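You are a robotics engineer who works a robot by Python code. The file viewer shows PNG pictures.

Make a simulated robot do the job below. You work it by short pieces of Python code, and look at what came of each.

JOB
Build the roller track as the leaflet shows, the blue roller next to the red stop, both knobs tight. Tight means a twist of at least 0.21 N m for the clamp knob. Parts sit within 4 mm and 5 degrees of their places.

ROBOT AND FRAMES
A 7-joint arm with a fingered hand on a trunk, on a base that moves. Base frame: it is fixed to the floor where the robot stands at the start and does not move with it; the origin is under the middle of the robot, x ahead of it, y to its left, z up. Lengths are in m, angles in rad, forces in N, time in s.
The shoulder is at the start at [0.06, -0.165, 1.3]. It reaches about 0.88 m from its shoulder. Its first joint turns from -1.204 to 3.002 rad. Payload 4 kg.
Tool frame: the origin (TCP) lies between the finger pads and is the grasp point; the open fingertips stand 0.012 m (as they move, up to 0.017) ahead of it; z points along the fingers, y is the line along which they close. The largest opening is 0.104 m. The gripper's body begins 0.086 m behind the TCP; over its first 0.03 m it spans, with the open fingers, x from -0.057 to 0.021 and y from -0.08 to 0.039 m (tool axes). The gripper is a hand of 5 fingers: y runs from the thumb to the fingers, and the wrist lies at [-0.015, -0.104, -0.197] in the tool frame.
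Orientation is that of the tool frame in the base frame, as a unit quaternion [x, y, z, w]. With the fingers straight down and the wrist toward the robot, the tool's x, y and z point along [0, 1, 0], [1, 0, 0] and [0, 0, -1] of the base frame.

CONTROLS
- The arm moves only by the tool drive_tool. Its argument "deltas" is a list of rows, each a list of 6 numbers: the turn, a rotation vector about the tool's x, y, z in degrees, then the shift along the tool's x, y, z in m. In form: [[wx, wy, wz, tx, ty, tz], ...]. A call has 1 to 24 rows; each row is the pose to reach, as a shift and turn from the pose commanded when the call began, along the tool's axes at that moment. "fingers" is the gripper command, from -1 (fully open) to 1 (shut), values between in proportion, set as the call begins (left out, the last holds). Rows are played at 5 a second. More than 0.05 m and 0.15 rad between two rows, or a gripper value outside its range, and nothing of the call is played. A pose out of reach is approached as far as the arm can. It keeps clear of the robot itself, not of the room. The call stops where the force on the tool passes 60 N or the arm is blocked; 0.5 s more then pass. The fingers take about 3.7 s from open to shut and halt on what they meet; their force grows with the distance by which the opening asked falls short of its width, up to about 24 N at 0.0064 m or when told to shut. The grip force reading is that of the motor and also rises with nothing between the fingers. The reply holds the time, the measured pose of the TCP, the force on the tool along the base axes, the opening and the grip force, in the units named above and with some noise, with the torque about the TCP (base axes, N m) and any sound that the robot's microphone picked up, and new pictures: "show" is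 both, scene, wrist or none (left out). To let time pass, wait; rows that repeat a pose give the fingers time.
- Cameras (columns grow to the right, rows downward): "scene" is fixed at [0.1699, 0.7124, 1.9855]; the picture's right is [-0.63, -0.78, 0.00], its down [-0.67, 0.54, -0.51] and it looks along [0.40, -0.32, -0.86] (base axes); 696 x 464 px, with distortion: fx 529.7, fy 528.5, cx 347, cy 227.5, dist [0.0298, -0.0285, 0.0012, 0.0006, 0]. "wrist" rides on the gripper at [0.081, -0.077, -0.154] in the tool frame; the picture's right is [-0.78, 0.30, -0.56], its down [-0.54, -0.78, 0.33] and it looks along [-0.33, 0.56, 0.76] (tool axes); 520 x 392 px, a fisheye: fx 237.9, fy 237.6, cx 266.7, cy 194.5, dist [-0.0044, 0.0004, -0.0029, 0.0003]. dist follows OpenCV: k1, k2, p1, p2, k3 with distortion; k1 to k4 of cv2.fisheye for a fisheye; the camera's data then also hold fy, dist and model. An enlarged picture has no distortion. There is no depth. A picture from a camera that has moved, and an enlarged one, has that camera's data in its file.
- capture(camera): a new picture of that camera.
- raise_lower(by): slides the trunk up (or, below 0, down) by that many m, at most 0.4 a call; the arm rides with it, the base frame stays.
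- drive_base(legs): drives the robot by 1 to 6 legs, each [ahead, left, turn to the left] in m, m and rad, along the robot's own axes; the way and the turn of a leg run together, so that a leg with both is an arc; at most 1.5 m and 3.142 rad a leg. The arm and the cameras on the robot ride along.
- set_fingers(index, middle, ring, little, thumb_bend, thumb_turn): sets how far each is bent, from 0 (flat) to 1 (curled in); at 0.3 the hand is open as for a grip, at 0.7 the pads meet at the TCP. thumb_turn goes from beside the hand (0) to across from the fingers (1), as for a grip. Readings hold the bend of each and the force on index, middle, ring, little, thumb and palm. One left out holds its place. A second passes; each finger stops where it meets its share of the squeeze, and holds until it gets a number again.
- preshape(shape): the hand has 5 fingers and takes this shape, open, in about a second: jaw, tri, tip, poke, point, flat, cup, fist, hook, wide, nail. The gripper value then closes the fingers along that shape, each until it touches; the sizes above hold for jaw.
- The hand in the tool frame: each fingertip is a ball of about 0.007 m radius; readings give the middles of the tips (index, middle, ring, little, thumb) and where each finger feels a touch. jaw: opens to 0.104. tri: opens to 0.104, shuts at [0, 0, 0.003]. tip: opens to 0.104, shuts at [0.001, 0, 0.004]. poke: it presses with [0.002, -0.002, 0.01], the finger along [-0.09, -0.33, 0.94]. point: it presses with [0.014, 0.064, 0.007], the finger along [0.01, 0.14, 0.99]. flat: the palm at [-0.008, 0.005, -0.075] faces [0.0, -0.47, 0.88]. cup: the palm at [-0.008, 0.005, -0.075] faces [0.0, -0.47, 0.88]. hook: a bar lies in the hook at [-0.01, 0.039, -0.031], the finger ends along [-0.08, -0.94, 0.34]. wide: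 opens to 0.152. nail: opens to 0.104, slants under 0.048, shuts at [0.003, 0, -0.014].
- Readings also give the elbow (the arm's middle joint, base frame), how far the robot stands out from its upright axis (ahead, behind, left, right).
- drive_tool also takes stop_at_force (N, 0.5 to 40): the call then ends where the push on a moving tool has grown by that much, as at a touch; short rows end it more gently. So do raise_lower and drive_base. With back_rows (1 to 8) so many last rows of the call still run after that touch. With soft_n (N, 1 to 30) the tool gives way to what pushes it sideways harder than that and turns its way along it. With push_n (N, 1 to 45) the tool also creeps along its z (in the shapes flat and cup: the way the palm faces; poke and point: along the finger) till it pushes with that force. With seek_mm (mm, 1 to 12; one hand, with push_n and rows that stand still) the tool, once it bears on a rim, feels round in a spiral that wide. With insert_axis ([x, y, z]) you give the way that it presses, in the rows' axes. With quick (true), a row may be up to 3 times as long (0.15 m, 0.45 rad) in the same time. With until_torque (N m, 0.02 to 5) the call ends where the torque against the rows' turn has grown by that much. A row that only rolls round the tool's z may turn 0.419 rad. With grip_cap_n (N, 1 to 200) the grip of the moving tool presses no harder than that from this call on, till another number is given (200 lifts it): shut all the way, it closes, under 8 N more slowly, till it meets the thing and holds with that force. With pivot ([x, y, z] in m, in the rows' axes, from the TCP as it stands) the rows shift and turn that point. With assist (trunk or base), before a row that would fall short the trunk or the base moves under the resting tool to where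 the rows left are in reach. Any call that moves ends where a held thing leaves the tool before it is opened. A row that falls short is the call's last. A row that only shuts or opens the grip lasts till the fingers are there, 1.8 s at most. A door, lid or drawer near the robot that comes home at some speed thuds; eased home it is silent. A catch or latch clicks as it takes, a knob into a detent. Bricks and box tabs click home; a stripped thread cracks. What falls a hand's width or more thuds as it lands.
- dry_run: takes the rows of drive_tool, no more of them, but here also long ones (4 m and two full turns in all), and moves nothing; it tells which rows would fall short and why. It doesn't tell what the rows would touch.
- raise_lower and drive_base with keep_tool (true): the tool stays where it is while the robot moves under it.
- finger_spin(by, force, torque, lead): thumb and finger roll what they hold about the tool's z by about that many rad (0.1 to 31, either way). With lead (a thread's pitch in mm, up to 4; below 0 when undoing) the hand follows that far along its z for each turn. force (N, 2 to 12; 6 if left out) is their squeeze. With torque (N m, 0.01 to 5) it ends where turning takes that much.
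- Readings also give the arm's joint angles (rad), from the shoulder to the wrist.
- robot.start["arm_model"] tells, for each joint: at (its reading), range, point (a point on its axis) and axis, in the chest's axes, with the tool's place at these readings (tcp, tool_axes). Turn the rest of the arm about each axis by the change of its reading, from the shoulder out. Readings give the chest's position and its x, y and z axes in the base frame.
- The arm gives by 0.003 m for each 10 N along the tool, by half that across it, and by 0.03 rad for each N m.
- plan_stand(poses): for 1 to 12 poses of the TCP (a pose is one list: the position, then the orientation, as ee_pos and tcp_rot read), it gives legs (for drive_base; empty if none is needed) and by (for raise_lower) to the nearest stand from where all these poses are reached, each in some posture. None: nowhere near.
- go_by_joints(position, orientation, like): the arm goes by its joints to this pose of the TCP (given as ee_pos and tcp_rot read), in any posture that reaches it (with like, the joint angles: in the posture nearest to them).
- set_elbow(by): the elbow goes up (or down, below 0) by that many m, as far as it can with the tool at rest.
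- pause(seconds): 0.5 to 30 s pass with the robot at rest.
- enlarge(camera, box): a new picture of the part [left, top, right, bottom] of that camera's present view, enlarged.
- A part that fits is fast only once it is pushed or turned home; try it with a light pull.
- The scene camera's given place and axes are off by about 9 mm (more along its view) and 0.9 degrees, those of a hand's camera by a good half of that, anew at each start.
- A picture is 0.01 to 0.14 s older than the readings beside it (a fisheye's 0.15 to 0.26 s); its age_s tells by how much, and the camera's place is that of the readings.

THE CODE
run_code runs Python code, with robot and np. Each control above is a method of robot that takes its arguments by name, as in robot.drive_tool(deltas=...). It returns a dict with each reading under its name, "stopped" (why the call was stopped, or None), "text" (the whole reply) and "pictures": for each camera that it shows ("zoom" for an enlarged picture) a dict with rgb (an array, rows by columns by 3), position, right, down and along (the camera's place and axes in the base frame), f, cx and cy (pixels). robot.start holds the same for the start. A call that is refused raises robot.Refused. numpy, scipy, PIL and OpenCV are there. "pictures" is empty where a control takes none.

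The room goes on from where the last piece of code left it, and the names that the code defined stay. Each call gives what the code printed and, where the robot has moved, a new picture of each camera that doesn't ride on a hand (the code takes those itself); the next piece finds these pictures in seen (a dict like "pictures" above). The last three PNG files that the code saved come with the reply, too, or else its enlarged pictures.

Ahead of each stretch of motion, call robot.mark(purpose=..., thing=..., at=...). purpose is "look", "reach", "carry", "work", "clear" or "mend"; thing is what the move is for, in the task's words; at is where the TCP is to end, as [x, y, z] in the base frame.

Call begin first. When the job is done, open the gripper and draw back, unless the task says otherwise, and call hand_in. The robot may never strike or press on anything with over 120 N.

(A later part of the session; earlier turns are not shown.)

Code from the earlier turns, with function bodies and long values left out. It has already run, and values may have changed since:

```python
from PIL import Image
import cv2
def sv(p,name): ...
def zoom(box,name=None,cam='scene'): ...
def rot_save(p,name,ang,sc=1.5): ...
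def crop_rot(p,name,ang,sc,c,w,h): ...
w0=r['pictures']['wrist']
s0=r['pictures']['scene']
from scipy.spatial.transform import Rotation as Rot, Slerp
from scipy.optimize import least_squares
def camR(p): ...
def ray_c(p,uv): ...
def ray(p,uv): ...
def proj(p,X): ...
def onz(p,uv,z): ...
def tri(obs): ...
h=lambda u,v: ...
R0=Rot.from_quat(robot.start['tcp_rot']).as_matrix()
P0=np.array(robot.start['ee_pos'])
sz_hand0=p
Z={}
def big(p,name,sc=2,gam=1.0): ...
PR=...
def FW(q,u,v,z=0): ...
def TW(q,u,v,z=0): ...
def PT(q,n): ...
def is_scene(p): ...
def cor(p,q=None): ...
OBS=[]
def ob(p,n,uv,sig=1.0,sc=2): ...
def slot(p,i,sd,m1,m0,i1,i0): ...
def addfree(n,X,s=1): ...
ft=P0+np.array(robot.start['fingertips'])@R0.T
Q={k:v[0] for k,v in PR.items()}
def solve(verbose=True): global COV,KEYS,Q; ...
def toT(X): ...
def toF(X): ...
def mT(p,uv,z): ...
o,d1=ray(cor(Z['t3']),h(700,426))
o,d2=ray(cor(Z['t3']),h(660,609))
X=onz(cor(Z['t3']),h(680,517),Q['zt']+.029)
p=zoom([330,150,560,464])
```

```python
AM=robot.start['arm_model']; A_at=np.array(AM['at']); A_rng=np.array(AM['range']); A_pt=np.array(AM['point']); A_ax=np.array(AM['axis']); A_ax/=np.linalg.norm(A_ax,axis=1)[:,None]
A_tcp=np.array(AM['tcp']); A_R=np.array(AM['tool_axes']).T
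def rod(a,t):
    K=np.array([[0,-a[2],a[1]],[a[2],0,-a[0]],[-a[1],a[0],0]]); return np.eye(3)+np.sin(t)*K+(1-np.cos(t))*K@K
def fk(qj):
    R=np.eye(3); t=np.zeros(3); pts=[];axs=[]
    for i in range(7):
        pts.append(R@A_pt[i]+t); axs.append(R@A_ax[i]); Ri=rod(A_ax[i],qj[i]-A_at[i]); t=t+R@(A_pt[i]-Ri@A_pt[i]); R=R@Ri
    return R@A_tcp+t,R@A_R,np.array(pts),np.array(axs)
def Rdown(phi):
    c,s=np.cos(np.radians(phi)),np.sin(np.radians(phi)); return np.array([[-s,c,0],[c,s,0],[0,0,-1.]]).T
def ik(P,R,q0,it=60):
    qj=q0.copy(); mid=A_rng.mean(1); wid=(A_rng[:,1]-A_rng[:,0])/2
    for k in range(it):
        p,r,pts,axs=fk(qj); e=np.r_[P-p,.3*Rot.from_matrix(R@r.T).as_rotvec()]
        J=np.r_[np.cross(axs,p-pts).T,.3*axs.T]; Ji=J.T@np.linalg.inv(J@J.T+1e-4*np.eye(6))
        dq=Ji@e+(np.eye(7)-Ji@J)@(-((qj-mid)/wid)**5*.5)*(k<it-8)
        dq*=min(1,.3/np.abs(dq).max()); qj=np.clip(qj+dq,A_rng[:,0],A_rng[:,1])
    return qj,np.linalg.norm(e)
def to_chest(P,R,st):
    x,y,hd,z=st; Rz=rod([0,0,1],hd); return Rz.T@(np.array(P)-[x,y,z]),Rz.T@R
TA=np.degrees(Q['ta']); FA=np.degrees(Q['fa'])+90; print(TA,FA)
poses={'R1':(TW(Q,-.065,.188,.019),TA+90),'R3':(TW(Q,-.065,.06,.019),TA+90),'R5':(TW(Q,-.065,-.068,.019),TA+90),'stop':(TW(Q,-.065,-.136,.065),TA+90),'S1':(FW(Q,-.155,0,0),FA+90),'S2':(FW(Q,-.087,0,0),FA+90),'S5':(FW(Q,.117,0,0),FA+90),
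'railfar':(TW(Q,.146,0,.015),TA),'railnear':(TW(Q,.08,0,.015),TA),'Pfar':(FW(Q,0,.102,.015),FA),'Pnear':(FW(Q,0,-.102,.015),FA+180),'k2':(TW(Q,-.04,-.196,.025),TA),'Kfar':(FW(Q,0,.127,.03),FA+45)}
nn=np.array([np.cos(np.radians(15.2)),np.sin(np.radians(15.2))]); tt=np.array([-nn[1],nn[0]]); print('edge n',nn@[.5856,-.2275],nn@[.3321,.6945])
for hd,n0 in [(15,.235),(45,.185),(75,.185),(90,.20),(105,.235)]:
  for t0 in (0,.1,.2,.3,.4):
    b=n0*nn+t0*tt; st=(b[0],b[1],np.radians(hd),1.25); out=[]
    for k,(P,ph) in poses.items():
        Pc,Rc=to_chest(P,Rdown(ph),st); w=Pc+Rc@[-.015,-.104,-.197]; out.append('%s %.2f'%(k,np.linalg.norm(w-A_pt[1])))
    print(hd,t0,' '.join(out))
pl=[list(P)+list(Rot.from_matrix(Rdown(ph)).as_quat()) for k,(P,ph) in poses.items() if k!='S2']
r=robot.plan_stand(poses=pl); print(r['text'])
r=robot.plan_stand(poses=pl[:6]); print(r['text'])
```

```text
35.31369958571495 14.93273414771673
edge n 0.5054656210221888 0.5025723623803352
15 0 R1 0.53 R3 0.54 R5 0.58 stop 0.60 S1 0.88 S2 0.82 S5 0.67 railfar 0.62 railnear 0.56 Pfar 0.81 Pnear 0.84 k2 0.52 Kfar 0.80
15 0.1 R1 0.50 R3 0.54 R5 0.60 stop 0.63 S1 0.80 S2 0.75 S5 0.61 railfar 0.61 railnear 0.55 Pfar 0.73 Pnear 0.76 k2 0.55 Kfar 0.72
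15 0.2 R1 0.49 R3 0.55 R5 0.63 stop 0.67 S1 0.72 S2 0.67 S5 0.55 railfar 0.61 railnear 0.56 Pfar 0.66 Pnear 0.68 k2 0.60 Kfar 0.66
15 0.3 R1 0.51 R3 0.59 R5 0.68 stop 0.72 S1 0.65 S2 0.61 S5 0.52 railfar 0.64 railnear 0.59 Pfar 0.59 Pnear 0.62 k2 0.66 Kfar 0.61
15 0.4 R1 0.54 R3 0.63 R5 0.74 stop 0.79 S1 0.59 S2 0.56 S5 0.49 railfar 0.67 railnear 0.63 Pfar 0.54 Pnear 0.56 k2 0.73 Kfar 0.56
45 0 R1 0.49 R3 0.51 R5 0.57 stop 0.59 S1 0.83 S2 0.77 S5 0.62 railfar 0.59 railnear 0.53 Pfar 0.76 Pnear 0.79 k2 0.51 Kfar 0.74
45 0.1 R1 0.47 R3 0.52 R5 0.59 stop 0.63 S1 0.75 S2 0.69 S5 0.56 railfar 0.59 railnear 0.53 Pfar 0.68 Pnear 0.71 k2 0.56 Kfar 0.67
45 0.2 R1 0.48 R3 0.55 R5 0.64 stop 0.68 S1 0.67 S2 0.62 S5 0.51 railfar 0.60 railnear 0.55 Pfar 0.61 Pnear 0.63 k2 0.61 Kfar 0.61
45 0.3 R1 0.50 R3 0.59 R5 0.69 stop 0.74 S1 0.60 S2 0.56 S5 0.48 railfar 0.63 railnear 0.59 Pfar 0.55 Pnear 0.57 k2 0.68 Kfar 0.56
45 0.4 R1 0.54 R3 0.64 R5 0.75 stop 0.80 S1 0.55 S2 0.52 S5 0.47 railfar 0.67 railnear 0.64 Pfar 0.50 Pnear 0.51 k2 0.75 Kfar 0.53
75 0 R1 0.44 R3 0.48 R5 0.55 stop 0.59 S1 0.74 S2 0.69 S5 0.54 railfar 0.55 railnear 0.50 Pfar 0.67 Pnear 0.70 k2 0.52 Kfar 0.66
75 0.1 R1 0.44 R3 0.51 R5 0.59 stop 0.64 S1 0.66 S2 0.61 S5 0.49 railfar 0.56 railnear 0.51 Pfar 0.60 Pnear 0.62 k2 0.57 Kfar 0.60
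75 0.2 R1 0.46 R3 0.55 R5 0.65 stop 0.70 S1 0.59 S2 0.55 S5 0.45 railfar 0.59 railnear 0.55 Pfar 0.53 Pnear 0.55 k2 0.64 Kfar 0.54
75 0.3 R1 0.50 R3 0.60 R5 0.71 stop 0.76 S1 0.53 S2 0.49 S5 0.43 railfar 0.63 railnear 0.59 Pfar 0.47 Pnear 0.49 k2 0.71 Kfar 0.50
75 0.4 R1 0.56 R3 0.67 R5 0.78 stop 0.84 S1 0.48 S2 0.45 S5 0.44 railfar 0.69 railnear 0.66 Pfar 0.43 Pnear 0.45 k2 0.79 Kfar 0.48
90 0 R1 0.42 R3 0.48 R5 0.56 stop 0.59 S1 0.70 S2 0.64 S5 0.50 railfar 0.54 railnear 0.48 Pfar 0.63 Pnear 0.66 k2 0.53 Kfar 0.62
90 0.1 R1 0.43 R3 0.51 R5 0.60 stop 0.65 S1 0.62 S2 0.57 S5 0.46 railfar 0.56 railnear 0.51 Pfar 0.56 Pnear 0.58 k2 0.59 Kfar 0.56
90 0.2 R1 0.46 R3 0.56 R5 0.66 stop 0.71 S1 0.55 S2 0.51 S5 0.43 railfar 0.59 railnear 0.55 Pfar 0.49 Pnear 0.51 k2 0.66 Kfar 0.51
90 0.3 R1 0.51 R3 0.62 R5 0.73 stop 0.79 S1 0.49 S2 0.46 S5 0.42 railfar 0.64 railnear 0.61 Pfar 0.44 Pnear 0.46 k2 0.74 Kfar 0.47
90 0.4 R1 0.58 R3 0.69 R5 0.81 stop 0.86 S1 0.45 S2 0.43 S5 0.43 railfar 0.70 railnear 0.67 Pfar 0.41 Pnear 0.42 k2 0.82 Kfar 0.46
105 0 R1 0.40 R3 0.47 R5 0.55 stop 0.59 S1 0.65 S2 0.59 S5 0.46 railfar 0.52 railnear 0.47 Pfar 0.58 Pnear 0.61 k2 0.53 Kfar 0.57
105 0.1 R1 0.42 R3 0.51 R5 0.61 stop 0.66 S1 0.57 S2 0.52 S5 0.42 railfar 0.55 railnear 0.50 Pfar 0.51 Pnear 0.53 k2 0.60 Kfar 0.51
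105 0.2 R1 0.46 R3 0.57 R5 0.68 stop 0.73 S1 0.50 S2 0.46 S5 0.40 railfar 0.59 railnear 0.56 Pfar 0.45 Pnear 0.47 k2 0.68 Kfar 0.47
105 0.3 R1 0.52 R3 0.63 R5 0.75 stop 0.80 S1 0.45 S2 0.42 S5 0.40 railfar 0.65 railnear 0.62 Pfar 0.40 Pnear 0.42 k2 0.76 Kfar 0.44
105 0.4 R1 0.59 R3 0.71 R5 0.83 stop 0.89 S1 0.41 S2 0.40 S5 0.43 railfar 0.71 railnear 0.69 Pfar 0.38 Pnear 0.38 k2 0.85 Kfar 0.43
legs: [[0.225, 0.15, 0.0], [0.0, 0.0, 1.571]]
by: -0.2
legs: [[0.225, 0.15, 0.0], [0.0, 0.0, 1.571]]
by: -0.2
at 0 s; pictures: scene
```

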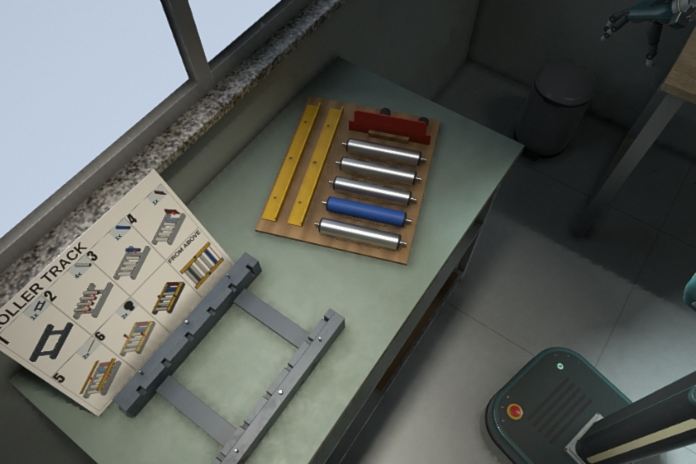

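```python
cs0=cor(s0)
for z in (.15,.2,.25): print(z,[onz(cs0,h(*a),z)[:2] for a in [(1115,696),(1035,745),(978,830),(1030,915),(1210,765)]])
print('leg foot',onz(cs0,h(922,566),0), nn@onz(cs0,h(922,566),0)[:2])
def rows_from(Pc,Rc,pl):
    return [list(np.degrees(Rot.from_matrix(Rc.T@R).as_rotvec()))+list(Rc.T@(np.array(P)-Pc)) for P,R in pl]
def emu(st,seq):
    pl=[]
    for P,ph in seq:
        Pc,Rc=to_chest(P,Rdown(ph),st); pl.append((Pc+[.004,.001,1.3],Rc))
    return robot.dry_run(deltas=rows_from(P0,R0,pl))['text']
def up(k,dz=.1): return (poses[k][0]+[0,0,dz],poses[k][1])
for hd,n0,t0 in [(90,.24,.075),(100,.245,.06)]:
    b=n0*nn+t0*tt; st=(b[0],b[1],np.radians(hd),1.3); print('STAND',st)
    print(emu(st,[up('R1'),poses['R1'],up('R1'),up('S1'),poses['S1'],up('S1'),up('R5'),poses['R5'],up('R5'),up('stop',.05),poses['stop'],up('stop',.09)]))
    print(emu(st,[up('S5'),up('railfar'),poses['railfar'],up('railfar'),up('Pfar'),poses['Pfar'],up('Pfar'),up('railnear'),poses['railnear'],up('railnear'),(up('S5')[0],115),up('Pnear'),poses['Pnear']]))
    qj=A_at.copy()
    for k in ['R1','S1','R3','R5','stop','S5','railfar','Pfar','railnear','S5','Pnear','S5','k2','Kfar']:
        qj,e=ik(*to_chest(poses[k][0],Rdown(poses[k][1]),st),qj); pts=fk(qj)[2]; print(k,qj.round(2),round(e,4),'elbow z',round(pts[3][2]+1.3,3),'d',np.linalg.norm(pts[5]-pts[1]).round(3))
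```

```text
0.15 [array([ 0.17 , -0.202]), array([ 0.2021, -0.0305]), array([0.1695, 0.1474]), array([0.0303, 0.1807]), array([-0.0069, -0.2286])]
0.2 [array([ 0.1701, -0.1772]), array([ 0.2013, -0.0103]), array([0.1696, 0.1627]), array([0.0342, 0.1951]), array([-0.002, -0.203])]
0.25 [array([ 0.1702, -0.1523]), array([0.2005, 0.0098]), array([0.1697, 0.1781]), array([0.0381, 0.2095]), array([ 0.0029, -0.1774])]
leg foot [ 0.59   -0.1949 -0.    ] 0.5182605864036314
STAND (np.float64(0.21193977027528987), np.float64(0.1353016399592309), np.float64(1.5707963267948966), 1.3)
every row is in reach
fingertips at the last pose, as now bent (base frame): [[-0.058, -0.584, 1.013], [-0.047, -0.597, 1.012], [-0.037, -0.611, 1.016], [-0.03, -0.624, 1.035], [-0.15, -0.656, 1.014]]
every row is in reach
fingertips at the last pose, as now bent (base frame): [[0.516, -0.218, 0.918], [0.532, -0.213, 0.917], [0.548, -0.208, 0.921], [0.563, -0.206, 0.94], [0.551, -0.33, 0.919]]
R1 [ 1.66  2.3  -2.34  1.9   2.08 -0.69 -1.49] 0.0 elbow z 1.268 d 0.418
S1 [ 1.    0.67 -0.97  0.77  1.33 -0.79 -0.36] 0.0 elbow z 1.163 d 0.627
R3 [ 1.76  2.51 -2.23  1.61  2.12 -1.07 -1.79] 0.0 elbow z 1.239 d 0.487
R5 [ 1.95  2.54 -2.06  1.14  1.99 -1.47 -2.05] 0.0 elbow z 1.192 d 0.577
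stop [ 1.95  2.47 -1.89  0.87  1.93 -1.69 -2.17] 0.0 elbow z 1.202 d 0.615
S5 [ 0.63  1.52 -1.22  1.75  1.38 -0.36  0.04] 0.0 elbow z 1.276 d 0.453
railfar [ 1.32  1.98 -2.32  1.38  0.68 -0.06  1.4 ] 0.0 elbow z 1.319 d 0.534
Pfar [ 1.01  0.96 -1.24  1.23  0.67 -1.37  1.7 ] 0.0 elbow z 1.196 d 0.562
railnear [ 1.38  2.18 -2.33  1.61  0.34 -0.17  1.58] 0.0 elbow z 1.322 d 0.487
S5 [ 0.5   1.51 -1.08  1.75  1.38 -0.37  0.03] 0.0 elbow z 1.274 d 0.453
Pnear [ 0.96  0.84 -1.05  1.07  1.85 -1.51 -1.74] 0.0 elbow z 1.172 d 0.588
S5 [ 0.37  1.51 -0.94  1.75  1.37 -0.38  0.03] 0.0 elbow z 1.271 d 0.453
k2 [ 1.49  2.5  -2.44  1.22 -0.03  0.38  1.66] 0.0 elbow z 1.306 d 0.563
Kfar [ 0.87  1.15 -1.08  1.28  0.88 -0.85  0.84] 0.0 elbow z 1.209 d 0.554
STAND (np.float64(0.2206976904272644), np.float64(0.12213733843535055), np.float64(1.7453292519943295), 1.3)
every row is in reach
fingertips at the last pose, as now bent (base frame): [[-0.144, -0.558, 1.012], [-0.136, -0.573, 1.011], [-0.129, -0.588, 1.016], [-0.124, -0.603, 1.035], [-0.248, -0.613, 1.014]]
every row is in reach
fingertips at the last pose, as now bent (base frame): [[0.484, -0.297, 0.918], [0.501, -0.295, 0.917], [0.518, -0.294, 0.921], [0.533, -0.294, 0.94], [0.5, -0.414, 0.919]]
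R1 [ 1.6   2.48 -2.32  1.89  2.15 -0.67 -1.57] 0.0 elbow z 1.28 d 0.42
S1 [ 0.9   0.89 -0.93  0.87  1.39 -0.75 -0.29] 0.0 elbow z 1.17 d 0.616
R3 [ 1.61  2.57 -2.28  1.58  2.33 -0.97 -1.94] 0.0204 elbow z 1.278 d 0.492
R5 [ 1.8   2.57 -2.12  1.11  2.18 -1.39 -2.14] 0.0545 elbow z 1.227 d 0.583
stop [ 1.89  2.57 -1.84  0.8   1.96 -1.7  -2.23] 0.0282 elbow z 1.21 d 0.623
S5 [ 0.51  1.7  -1.28  1.78  1.39 -0.16  0.16] 0.0 elbow z 1.325 d 0.447
railfar [ 1.41  2.18 -2.41  1.36  1.07 -0.05  0.98] 0.0 elbow z 1.316 d 0.538
Pfar [ 0.92  1.17 -1.21  1.29  0.74 -1.33  1.77] 0.0 elbow z 1.217 d 0.552
railnear [ 1.43  2.37 -2.38  1.58  0.4  -0.13  1.5 ] 0.0 elbow z 1.321 d 0.492
S5 [ 0.11  1.72 -0.94  1.78  1.34 -0.1   0.26] 0.0 elbow z 1.339 d 0.447
Pnear [ 0.78  1.02 -0.87  1.14  1.87 -1.49 -1.73] 0.0 elbow z 1.175 d 0.577
S5 [-0.42  1.85 -0.56  1.78  1.82  0.09 -0.08] 0.0 elbow z 1.372 d 0.447
k2 [-0.81  1.31 -1.85  1.17  2.2   1.33  1.06] 0.0 elbow z 1.232 d 0.573
Kfar [-1.15  2.45 -0.36  1.33  2.22  0.13  0.91] 0.0 elbow z 1.39 d 0.545
at 0 s; pictures: scene
```

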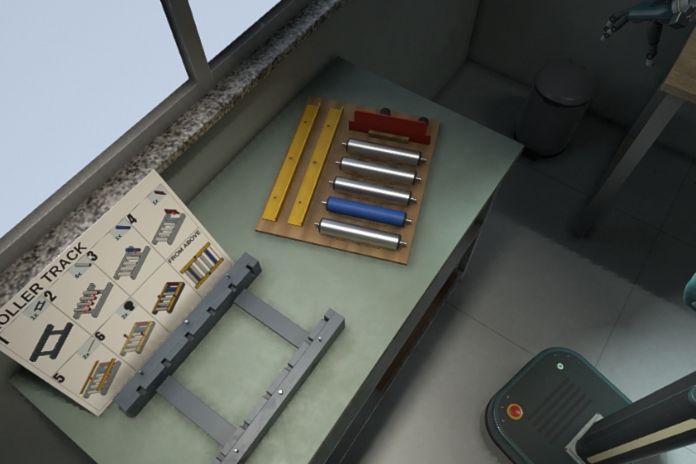

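```python
b=.241*nn+.098*tt; th=np.radians(85); V=np.array([[np.sin(th),-(1-np.cos(th))],[1-np.cos(th),np.sin(th)]])/th
leg=np.linalg.solve(V,b-[.004,.001]); print(b,leg)
end=rod([0,0,1],th)@(P0-[.004,.001,0])+[b[0],b[1],0]
robot.mark(purpose='reach',thing='steel roller',at=[float(x) for x in end])
r=robot.drive_base(legs=[[float(leg[0]),float(leg[1]),float(th)]]); print(r['text']); last=r
w1=robot.capture(camera='wrist')['pictures']['wrist']; big(w1,'a.png',2,.8)
```

```text
[0.2069 0.1578] [ 0.2805 -0.0236]
time: 4.4
ee_pos: [0.6409, 0.628, 1.1306]
tcp_rot: [0.054, 0.999, -0.001, -0.001]
force: [-0.1, -0.2, -0.1]
moment: [-0.01, -0.01, -0.01]
finger_gap: 0.1037
gripper_force: 0.0
shape: jaw
bend: [0.3, 0.3, 0.3, 0.3, 0.3, 0.97]
finger forces: [0.0, 0.0, 0.1, 0.1, 0.0, 0.0]
fingertips: [[0.006, 0.058, 0.0032], [-0.0106, 0.0584, 0.0033], [-0.0278, 0.0582, 0.0], [-0.0433, 0.0569, -0.0187], [-0.0003, -0.0597, 0.0024]]
joint angles: [0.946, 1.459, -0.808, 1.894, 1.285, -1.136, 0.447]
elbow: [0.7152, 0.2112, 1.279]
trunk travel left (down, up): [-0.795, 0.115]
robot x, y, heading: [0.2033, 0.1572, 1.463]
stands out: [0.591, 0.24, 0.24, 0.573]
chest position: [0.21, 0.1569, 1.3002]
chest axes: [[0.1058, 0.9944, -0.0018], [-0.9944, 0.1058, 0.0039], [0.0041, 0.0014, 1.0]]
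cut short: leg 1
at 4 s; pictures: scene, a.png
```

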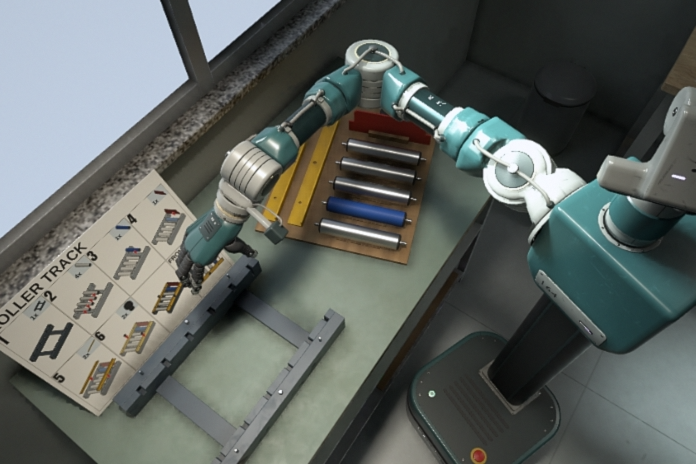

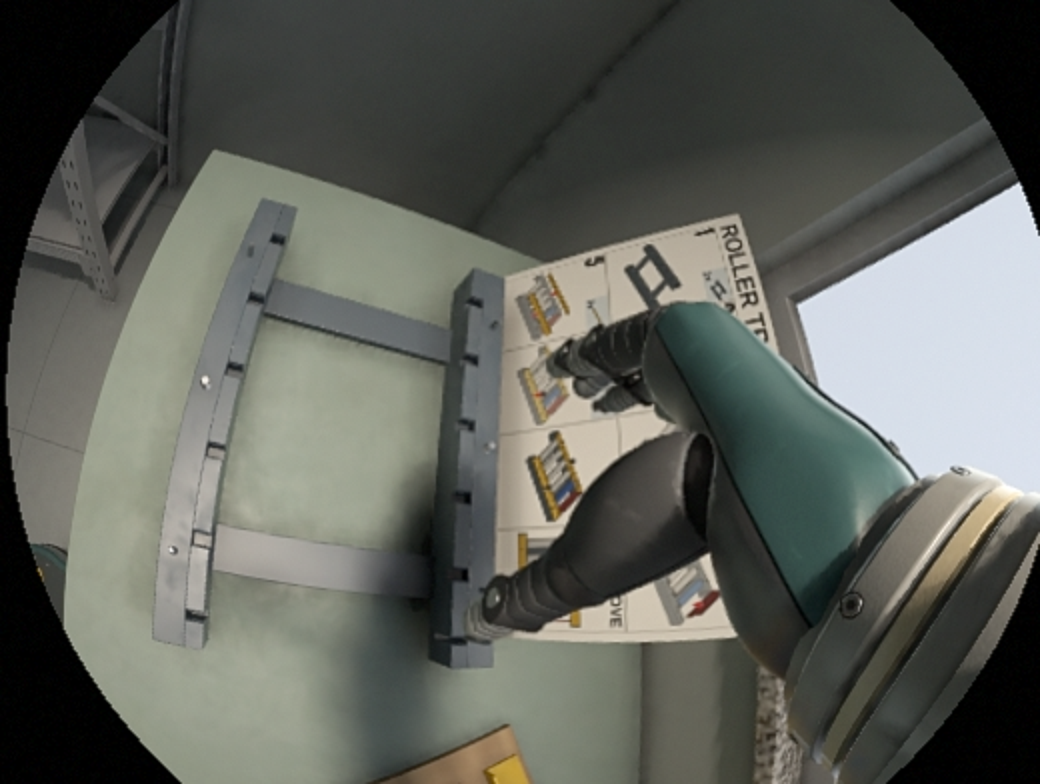

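```python
print(last['stopped'],last.keys())
from PIL import ImageDraw
def zoom_at(X,cam,full,half=None):
    uv=proj(cor(full),X)[0]
    W,H=(696,464) if cam=='scene' else (520,392)
    hw=half or (58 if cam=='scene' else 43); hh=hw*H/W
    u=np.clip(uv[0],hw,W-hw); v=np.clip(uv[1],hh,H-hh)
    return zoom([int(u-hw),int(v-hh),int(u+hw),int(v+hh)],None,cam)
def sheet(items,name,half=30,sc=4,cols=5,gam=.7):
    # items: (pic, uv_pred, label): crops centred on the prediction, ticks every 10 px
    S=2*half*sc; rows=(len(items)+cols-1)//cols; out=Image.new('RGB',(S*min(cols,len(items)),S*rows))
    for i,(p,uv,lab) in enumerate(items):
        a=(255*(p['rgb']/255.)**gam).astype(np.uint8)
        M=np.array([[sc,0,S/2-sc*uv[0]],[0,sc,S/2-sc*uv[1]]],float); im=Image.fromarray(cv2.warpAffine(a,M,(S,S),flags=cv2.INTER_CUBIC)); d=ImageDraw.Draw(im)
        d.ellipse([S/2-1.5,S/2-1.5,S/2+1.5,S/2+1.5],fill=(255,0,0)); d.text((3,3),'%d %s'%(i,lab),fill=(255,255,0)); d.rectangle([0,0,S-1,S-1],outline=(0,0,0))
        out.paste(im,((i%cols)*S,(i//cols)*S))
    out.save(name); global SHEET; SHEET=(items,S,sc,cols); return SHEET
def sheet_uv(sh,i,xy):
    items,S,sc,cols=sh; return np.array(items[i][1])+(np.array(xy)-[(i%cols)*S+S/2,(i//cols)*S+S/2])/sc
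names=[('pin',-1,-1),('stud',-1),('pin',1,-1),('pin',-1,1),('stud',1),('cor',-1,-1,'c',0),('cor',1,-1,'c',0),('cor',-1,1,'a',0),('cor',1,1,'c',0),('tray',1,1,0)]
it=[]
for n in names:
    p=zoom_at(PT(Q,n),'wrist',w1,30); it.append((p,proj(cor(p),PT(Q,n))[0],n)); print(p['f'],p['rgb'].shape,p['position'],p['along'])
sh1=sheet(it,'a.png',half=70,sc=2)
P1=np.array(last['ee_pos']); R1=Rot.from_quat(last['tcp_rot']).as_matrix()
sz_hand1=zoom_at(P1+R1@[0,-.01,-.06],'scene',s0); big(sz_hand1,'b.png',2,.6); print(proj(cor(sz_hand1),P1+np.array(last['fingertips'])@R1.T)*2)
```

```text
None dict_keys(['stopped', 'text', 'time', 'ee_pos', 'tcp_rot', 'force', 'moment', 'finger_gap', 'gripper_force', 'shape', 'bend', 'finger forces', 'fingertips', 'joint angles', 'elbow', 'trunk travel left (down, up)', 'robot x, y, heading', 'stands out', 'chest position', 'chest axes', 'cut short', 'pictures'])
1180.5 (520, 520, 3) [0.5528 0.5568 1.2829] [ 0.3881  0.5162 -0.7635]
1161.5 (520, 520, 3) [0.5528 0.5568 1.2829] [ 0.3881  0.5162 -0.7635]
820.9 (520, 520, 3) [0.5528 0.5568 1.2829] [ 0.3881  0.5162 -0.7635]
1939.8 (520, 520, 3) [0.5528 0.5568 1.2829] [ 0.3881  0.5162 -0.7635]
1939.8 (520, 520, 3) [0.5528 0.5568 1.2829] [ 0.3881  0.5162 -0.7635]
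1139.0 (520, 520, 3) [0.5528 0.5568 1.2829] [ 0.3881  0.5162 -0.7635]
330.6 (520, 520, 3) [0.5528 0.5568 1.2829] [ 0.3881  0.5162 -0.7635]
1924.0 (520, 520, 3) [0.5528 0.5568 1.2829] [ 0.3881  0.5162 -0.7635]
1704.4 (520, 520, 3) [0.5528 0.5568 1.2829] [ 0.3881  0.5162 -0.7635]
1486.3 (520, 520, 3) [0.5528 0.5568 1.2829] [ 0.3881  0.5162 -0.7635]
[[ 400.8284  923.9564]
 [ 350.4736  839.9447]
 [ 296.3716  742.3695]
 [ 223.9164  604.4163]
 [1085.4051  489.1186]]
at 4 s; pictures: a.png, b.png
```

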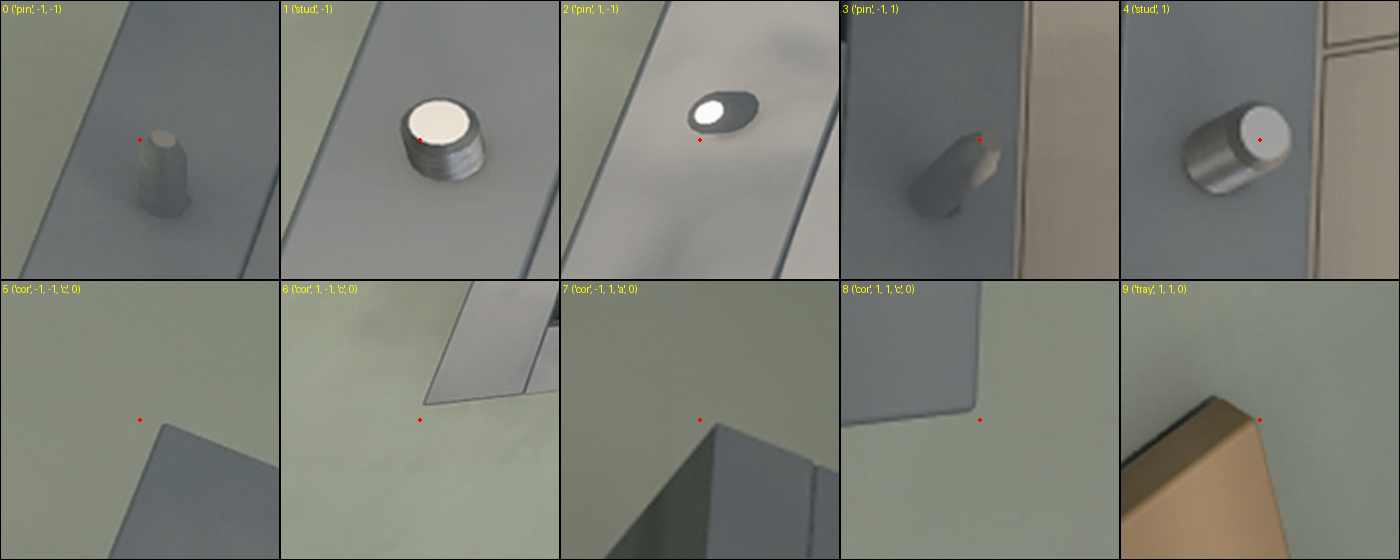

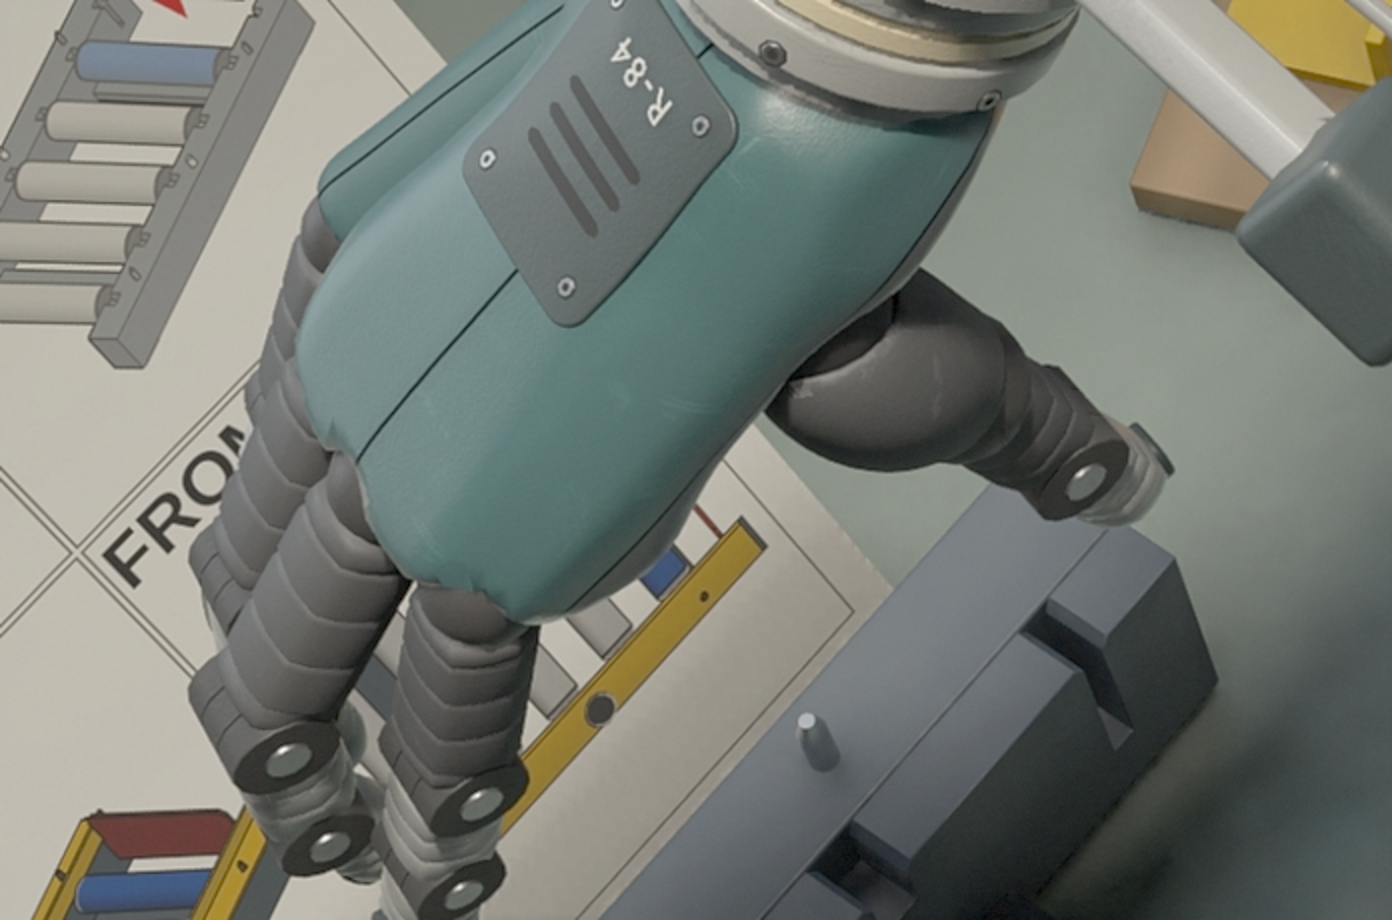

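```python
def addview(v,sp=.0004,sr=.001):
    for a in 'xyz': PR[v+a]=(0,sp); PR[v+'r'+a]=(0,sr)
def add_sheet(sh,xys,view=None,sig=1.):
    if view and view+'x' not in PR: addview(view)
    for i,xy in xys.items():
        p,_,n=sh[0][i]
        if view: p['view']=view
        OBS.append((p,n,sheet_uv(sh,i,xy),sig))
add_sheet(sh1,{0:(163,138),1:(439,122),2:(709,112),3:(985,144),4:(1264,132),5:(164,423),6:(423,405),7:(717,423),8:(975,411),9:(1255,420)},'V1')
def addhand(n,X,s=.02):
    if n+'_x' not in PR: addfree(n,X,s)
addhand('dT',[.008,-.06,-.017],.006); addhand('dI1',[.014,.045,-.03],.01); addhand('dI2',[.014,.053,-.01],.01)
for n,a,b_ in [('dT',(402,351),(1086,481)),('dI1',(181,181),(481,803)),('dI2',(139,221),(464,891))]:
    ob(sz_hand0,('hand',n,P0,R0),a,2,1); ob(sz_hand1,('hand',n,P1,R1),b_,2,2)
solve()
```

```text
rms 0.5281998517308185
sx -0.0010(2.3), sy 0.0011(1.6), sz 0.0078(2.4), srx -0.0043(1.0), sry -0.0062(1.7), srz 0.0253(2.1), wx 0.0013(1.9), wy 0.0004(2.0), wz 0.0004(2.4), wrx 0.0087(2.0), wry -0.0094(2.4), wrz -0.0024(2.1), zt 0.8493(3.3), fx 0.5859(2.4), fy 0.6976(1.8), fa -1.3125(2.4), fh 0.0552(1.0), L 0.2005(0.7), a 0.1007(0.4), b 0.1148(0.4), c 0.1401(0.5), u0 -0.1556(0.5), pitch 0.0683(0.2), sw 0.0065(0.1), us 0.1758(0.6), ssw 0.0049(0.1), up 0.1306(0.4), vp 0.1274(0.4), hp 0.0164(0.3), hs 0.0126(0.3), tx 0.8118(2.6), ty 0.1817(2.0), ta 0.6140(2.5), th 0.0100(1.1), tw 0.1901(0.7), tl 0.2299(0.8), k1_x 0.7991(2.7), k1_y -0.0557(2.6), k1_z 0.8907(3.5), k2_x 0.8917(3.1), k2_y -0.0009(2.7), k2_z 0.8900(3.6), tc_x 0.5845(2.2), tc_y -0.2281(2.5), tc_z 0.8600(1000.0), dT_x 0.0107(2.6), dT_y -0.0553(1.7), dT_z -0.0206(2.7), dI1_x 0.0169(2.8), dI1_y 0.0418(1.9), dI1_z -0.0374(2.7), dI2_x 0.0145(2.8), dI2_y 0.0502(1.9), dI2_z -0.0134(2.8)
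at 4 s; pictures: none, as the robot has not moved
```

```python
from scipy.ndimage import gaussian_filter1d
def pose(r=None):
    r=r or last; return np.array(r['ee_pos']),Rot.from_quat(r['tcp_rot']).as_matrix()
def plan(wps,step=.045,rstep=.13,rad=.04,nmin=2,start=None):
    P,R=start or pose(); Ps=[P]+[np.array(w[0],float) for w in wps]; Rs=[R]+[w[1] for w in wps]
    n=len(Ps)-1; Ls=[max(np.linalg.norm(Ps[i+1]-Ps[i]),1e-6) for i in range(n)]
    sl=Slerp(np.arange(n+1),Rot.from_matrix(np.array(Rs)))
    pts=[];ss=[]
    cut=[0]+[min(rad,.5*Ls[i],.5*Ls[i+1]) for i in range(n-1)]+[0]
    for i in range(n):
        for t in np.linspace(cut[i]/Ls[i],1-cut[i+1]/Ls[i],60): pts.append(Ps[i]+(Ps[i+1]-Ps[i])*t); ss.append(i+t)
        if i<n-1:
            ta,tb=1-cut[i+1]/Ls[i],cut[i+1]/Ls[i+1]; a=Ps[i]+(Ps[i+1]-Ps[i])*ta; c=Ps[i+1]+(Ps[i+2]-Ps[i+1])*tb
            for t in np.linspace(0,1,30)[1:-1]:
                pts.append((1-t)**2*a+2*t*(1-t)*Ps[i+1]+t*t*c); ss.append((1-t)**2*(i+ta)+2*t*(1-t)*(i+1)+t*t*(i+1+tb))
    pts=np.array(pts); ss=np.clip(ss,0,n); rr=sl(ss)
    d=np.maximum(np.linalg.norm(np.diff(pts,axis=0),axis=1)/step,(rr[1:]*rr[:-1].inv()).magnitude()/rstep); cum=np.r_[0,np.cumsum(d)]
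    N=nmin
    while True:
        w=np.minimum(1,np.minimum(np.arange(N)+.6,N-1-np.arange(N)+.5)/2.)
        if w.sum()>=cum[-1]: break
        N+=1
    c=np.cumsum(w)/w.sum()*cum[-1]
    return [(np.array([np.interp(x,cum,pts[:,k]) for k in range(3)]),sl(np.interp(x,cum,ss)).as_matrix()) for x in c]
def brief(r):
    P,R=pose(r); yaw=np.degrees(np.arctan2(R[1,1],R[0,1]))
    print('t',r['time'],'P',P,'yaw %.2f'%yaw,'zaxis',R[:2,2].round(3),'F',r['force'],'M',r['moment'],'gap',r['finger_gap'],'grip',r['gripper_force'],r['finger forces'],'elbow',r['elbow'],'q',r['joint angles'],'STOP',r['stopped'])
    std={'stopped','text','time','ee_pos','tcp_rot','force','moment','finger_gap','gripper_force','shape','bend','finger forces','fingertips','joint angles','elbow','trunk travel left (down, up)','robot x, y, heading','stands out','chest position','chest axes','pictures'}
    for k in r:
        if k not in std: print('   ',k,':',r[k])
def fl(rows): return [[float(x) for x in r] for r in rows]
def play(pl,hold=0,dry=True,**kw):
    global last
    pl=list(pl)+[pl[-1]]*hold; P,R=pose()
    if dry:
        sub=pl if len(pl)<=24 else [pl[i] for i in np.linspace(0,len(pl)-1,24).astype(int)]
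        t=robot.dry_run(deltas=fl(rows_from(P,R,sub)))['text']
        if not t.startswith('every row'): print(t); raise RuntimeError('reach')
    while pl:
        ch,pl=pl[:24],pl[24:]
        last=robot.drive_tool(deltas=fl(rows_from(P,R,ch)),**kw); brief(last); P,R=ch[-1]
        if last['stopped']: break
    return last
def go(wps,step=.045,rstep=.13,rad=.04,nmin=2,**kw): return play(plan(wps,step,rstep,rad,nmin),**kw)
def mark(p,t,at): robot.mark(purpose=p,thing=t,at=[float(x) for x in at])
def gv(w): return float(np.clip(1-w/.052,-1,1))
def angs(): return np.degrees(Q['ta']),np.degrees(Q['fa'])+90
def rollerT(n):
    k,a,b={'R1':('t3',(149,401),(1248,640)),'R2':('t3',(238,145),(1312,370)),'R3':('t2',(132,501),(1181,714)),'R4':('t2',(212,266),(1240,468)),'R5':('t1',(87,521),(1092,714))}[n]
    A=mT(Z[k],a,.019); B=mT(Z[k],b,.019); return (A+B)/2,np.degrees(np.arctan2(A[1]-B[1],A[0]-B[0]))
TA,FA=angs(); c,da=rollerT('R1'); print(c,da)
G=TW(Q,*c); Rg=Rdown(TA+90+da)
mark('reach','steel roller',G)
go([(G+[0,0,.12],Rg),(G+[0,0,.055],Rg)],fingers=gv(.05))
print(last['fingertips'])
def wcap():
    return robot.capture(camera='wrist')['pictures']['wrist']
w2=wcap(); big(w2,'a.png',2,.8)
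```

```text
[-0.0648  0.1881  0.019 ] 0.17442195742143973
t 7.7 P [0.6513 0.2962 0.9348] yaw 125.64 zaxis [ 0.004 -0.001] F [-0.3, 0.3, -0.1] M [-0.01, 0.01, 0.01] gap 0.0506 grip 0.1 [0.0, 0.0, 0.0, 0.0, 0.0, 0.0] elbow [0.6396, -0.0154, 1.3349] q [1.34, 2.208, -2.061, 2.032, 2.236, -0.644, -1.51] STOP None
    joints allow a turn about the tool's z of : [1.396, -2.793]
[[0.0062, 0.0314, 0.0048], [-0.0105, 0.0325, 0.0043], [-0.0267, 0.0332, -0.0006], [-0.0435, 0.0345, -0.0124], [-0.0002, -0.0326, 0.0029]]
at 8 s; pictures: scene, a.png
```

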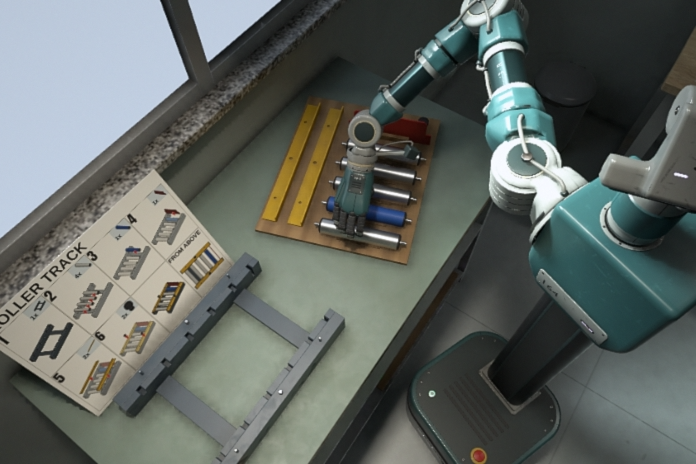

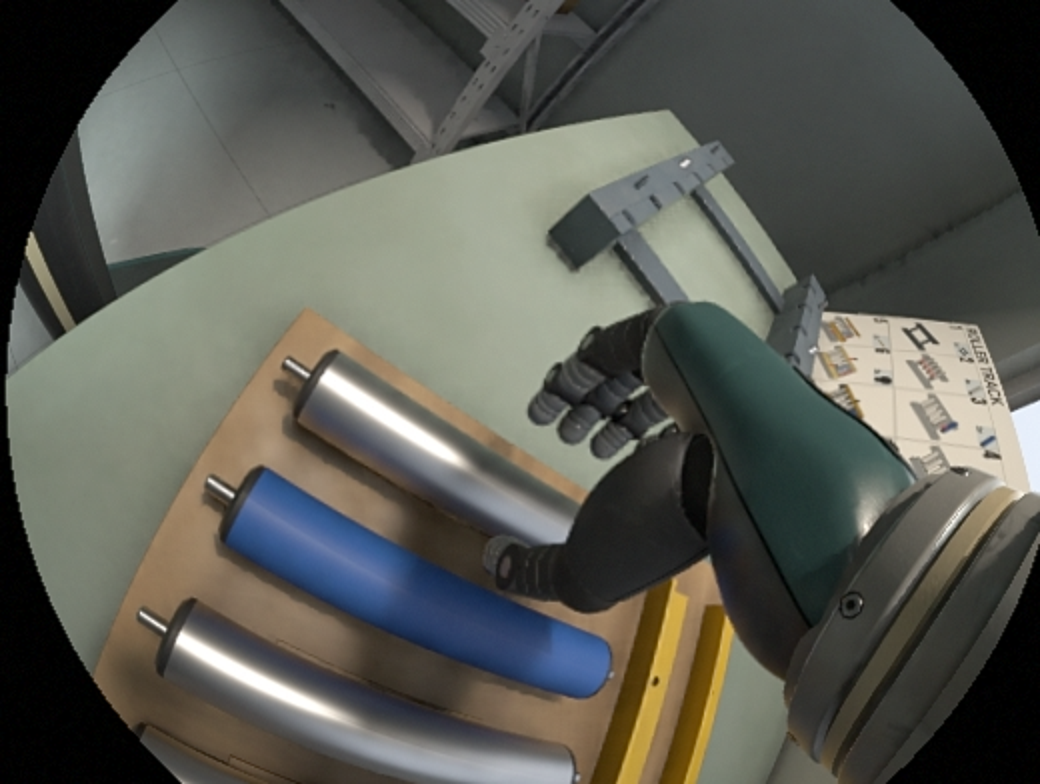

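```python
P2,R2=pose()
addfree('hA3',TW(Q,.1048,.1289,.003)); ob(Z['t5'],('free','hA3'),(779,568),.5)
addfree('hA2',TW(Q,.1047,-.0014,.003)); ob(Z['t5'],('free','hA2'),(955.5,90),.5)
addfree('hB3',TW(Q,.1705,.1311,.003)); ob(Z['t5'],('free','hB3'),(481,513),.5)
ft2=P2+np.array(last['fingertips'])@R2.T
names=[('tray',-1,1,0),('free','hA3'),('cor',1,-1,'c',0),('cor',1,-1,'a',0),('cor',1,-1,'c',1),('pin',1,-1),('stud',-1),('cor',-1,1,'a',0),('fix',ft2[0]),('fix',ft2[1]),('fix',ft2[2]),('fix',ft2[4]),('fix',TW(Q,*(rollerT('R1')[0]-[.113,0,0]))),('fix',TW(Q,*(rollerT('R2')[0]-[.113,0,0]))),('fix',TW(Q,*(rollerT('R2')[0]+[.113,0,0])))]
def wsheet(names,full,name,half=70,sc=2,zh=30):
    it=[]
    for n in names:
        p=zoom_at(PT(Q,n),'wrist',full,zh); it.append((p,proj(cor(p),PT(Q,n))[0],n))
    return sheet(it,name,half=half,sc=sc)
sh2=wsheet(names,w2,'a.png')
sz_hand2=zoom_at(P2+R2@[0,-.01,-.06],'scene',s0); big(sz_hand2,'b.png',2,.6)
```

```text
Traceback (most recent call last):
  File "code18", line 13, in <module>
    sh2=wsheet(names,w2,'a.png')
  File "code18", line 11, in wsheet
    p=zoom_at(PT(Q,n),'wrist',full,zh); it.append((p,proj(cor(p),PT(Q,n))[0],n))
              ~~^^^^^
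  File "code10", line 20, in PT
    if k=='free': return np.array([q[n[1]+'_x'],q[n[1]+'_y'],q[n[1]+'_z']])
                                   ~^^^^^^^^^^^
KeyError: 'hA3_x'
at 8 s; pictures: 054_zoom.png
```

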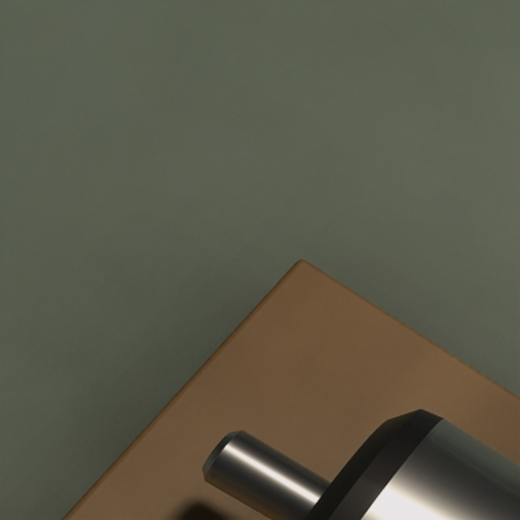

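```python
def sync():
    for k in PR: Q.setdefault(k,PR[k][0])
sync()
sh2=wsheet(names,w2,'a.png')
sz_hand2=zoom_at(P2+R2@[0,-.01,-.06],'scene',s0); big(sz_hand2,'b.png',2,.6)
```

```text
at 8 s; pictures: a.png, b.png
```

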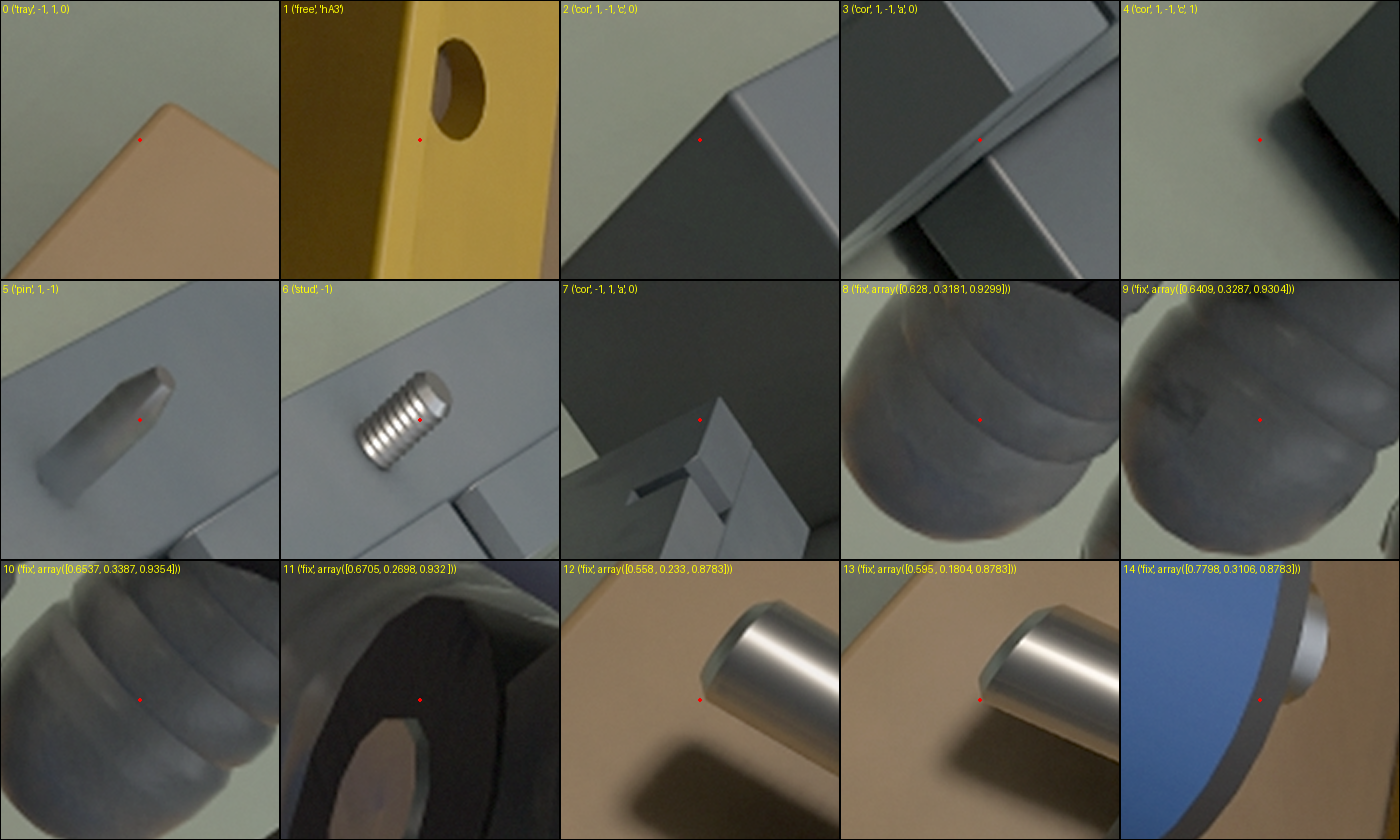

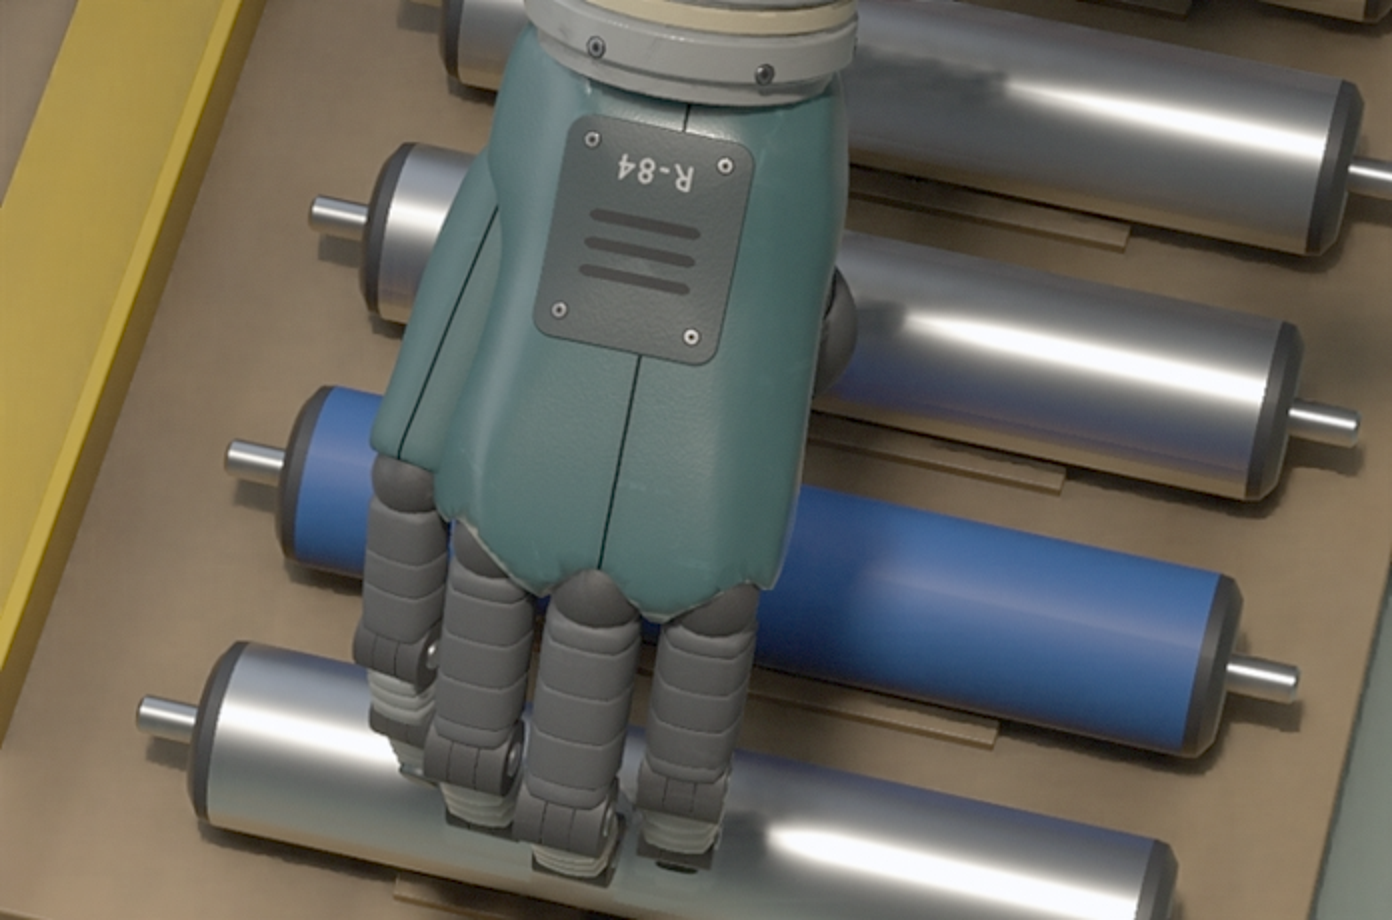

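```python
add_sheet(sh2,{0:(170,102),1:(458,89),2:(731,92),4:(1301,86),5:(167,378),6:(438,387),7:(720,397)},'V2')
add_sheet(sh2,{8:(960,422),9:(1243,432),10:(122,722)},None,8)
for n,a,b_,X in [('sA',(487,158),(559,309),[-.02,0,-.11]),('sB',(565,287),(691,337),[0,0,-.11]),('sC',(700,125),(725,165),[0,-.03,-.13]),('sR',(771,52),(765,73),[0,-.04,-.15])]:
    addhand(n,X,.05); ob(sz_hand1,('hand',n,P1,R1),a,1.5); ob(sz_hand2,('hand',n,P2,R2),b_,1.5)
sync(); solve()
TA,FA=angs(); c,da=rollerT('R1'); print(c,da,TW(Q,*c),TA,FA)
```

```text
rms 0.5862924497565024
 big 78 ('pin', -1, 1) [ 2.2184 -2.0523]
sx -0.0025(1.6), sy 0.0032(1.2), sz 0.0083(1.3), srx -0.0025(0.9), sry -0.0055(1.2), srz 0.0240(1.0), wx 0.0027(0.5), wy -0.0006(0.5), wz -0.0011(0.9), wrx 0.0085(1.4), wry -0.0129(1.3), wrz -0.0019(1.1), zt 0.8556(1.1), fx 0.5840(0.8), fy 0.6978(0.6), fa -1.3115(1.1), fh 0.0534(0.3), L 0.1994(0.3), a 0.1002(0.2), b 0.1142(0.2), c 0.1394(0.2), u0 -0.1548(0.2), pitch 0.0679(0.1), sw 0.0065(0.1), us 0.1750(0.3), ssw 0.0049(0.1), up 0.1299(0.2), vp 0.1268(0.2), hp 0.0162(0.2), hs 0.0123(0.2), tx 0.8102(0.6), ty 0.1838(0.6), ta 0.6156(1.3), th 0.0075(0.5), tw 0.1894(0.3), tl 0.2296(0.3), k1_x 0.7990(1.4), k1_y -0.0543(1.4), k1_z 0.8928(2.3), k2_x 0.8914(1.7), k2_y 0.0006(1.5), k2_z 0.8921(2.5), tc_x 0.5831(1.7), tc_y -0.2265(1.7), tc_z 0.8600(1000.0), dT_x 0.0117(1.7), dT_y -0.0543(0.6), dT_z -0.0217(2.2), dI1_x 0.0183(1.8), dI1_y 0.0425(0.7), dI1_z -0.0389(2.3), dI2_x 0.0159(1.8), dI2_y 0.0509(0.7), dI2_z -0.0150(2.3), hA3_x 0.8202(0.7), hA3_y 0.3498(0.5), hA3_z 0.8678(1.1), hA2_x 0.8987(514.5), hA2_y 0.2414(334.5), hA2_z 0.8624(789.6), hB3_x 0.8759(518.1), hB3_y 0.3877(240.0), hB3_z 0.8623(821.0), sA_x -0.0248(0.7), sA_y -0.0009(0.6), sA_z -0.1155(1.5), sB_x -0.0006(0.6), sB_y -0.0007(0.6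), sB_z -0.1154(1.5), sC_x -0.0006(0.6), sC_y -0.0256(0.6), sC_z -0.1340(1.5), sR_x 0.0037(0.6), sR_y -0.0372(0.7), sR_z -0.1474(1.5)
[-0.0644  0.1877  0.019 ] 0.1492961247312497 [0.6492 0.2999 0.8821] 35.27190823027318 14.85727118616687
at 8 s; pictures: none, as the robot has not moved
```

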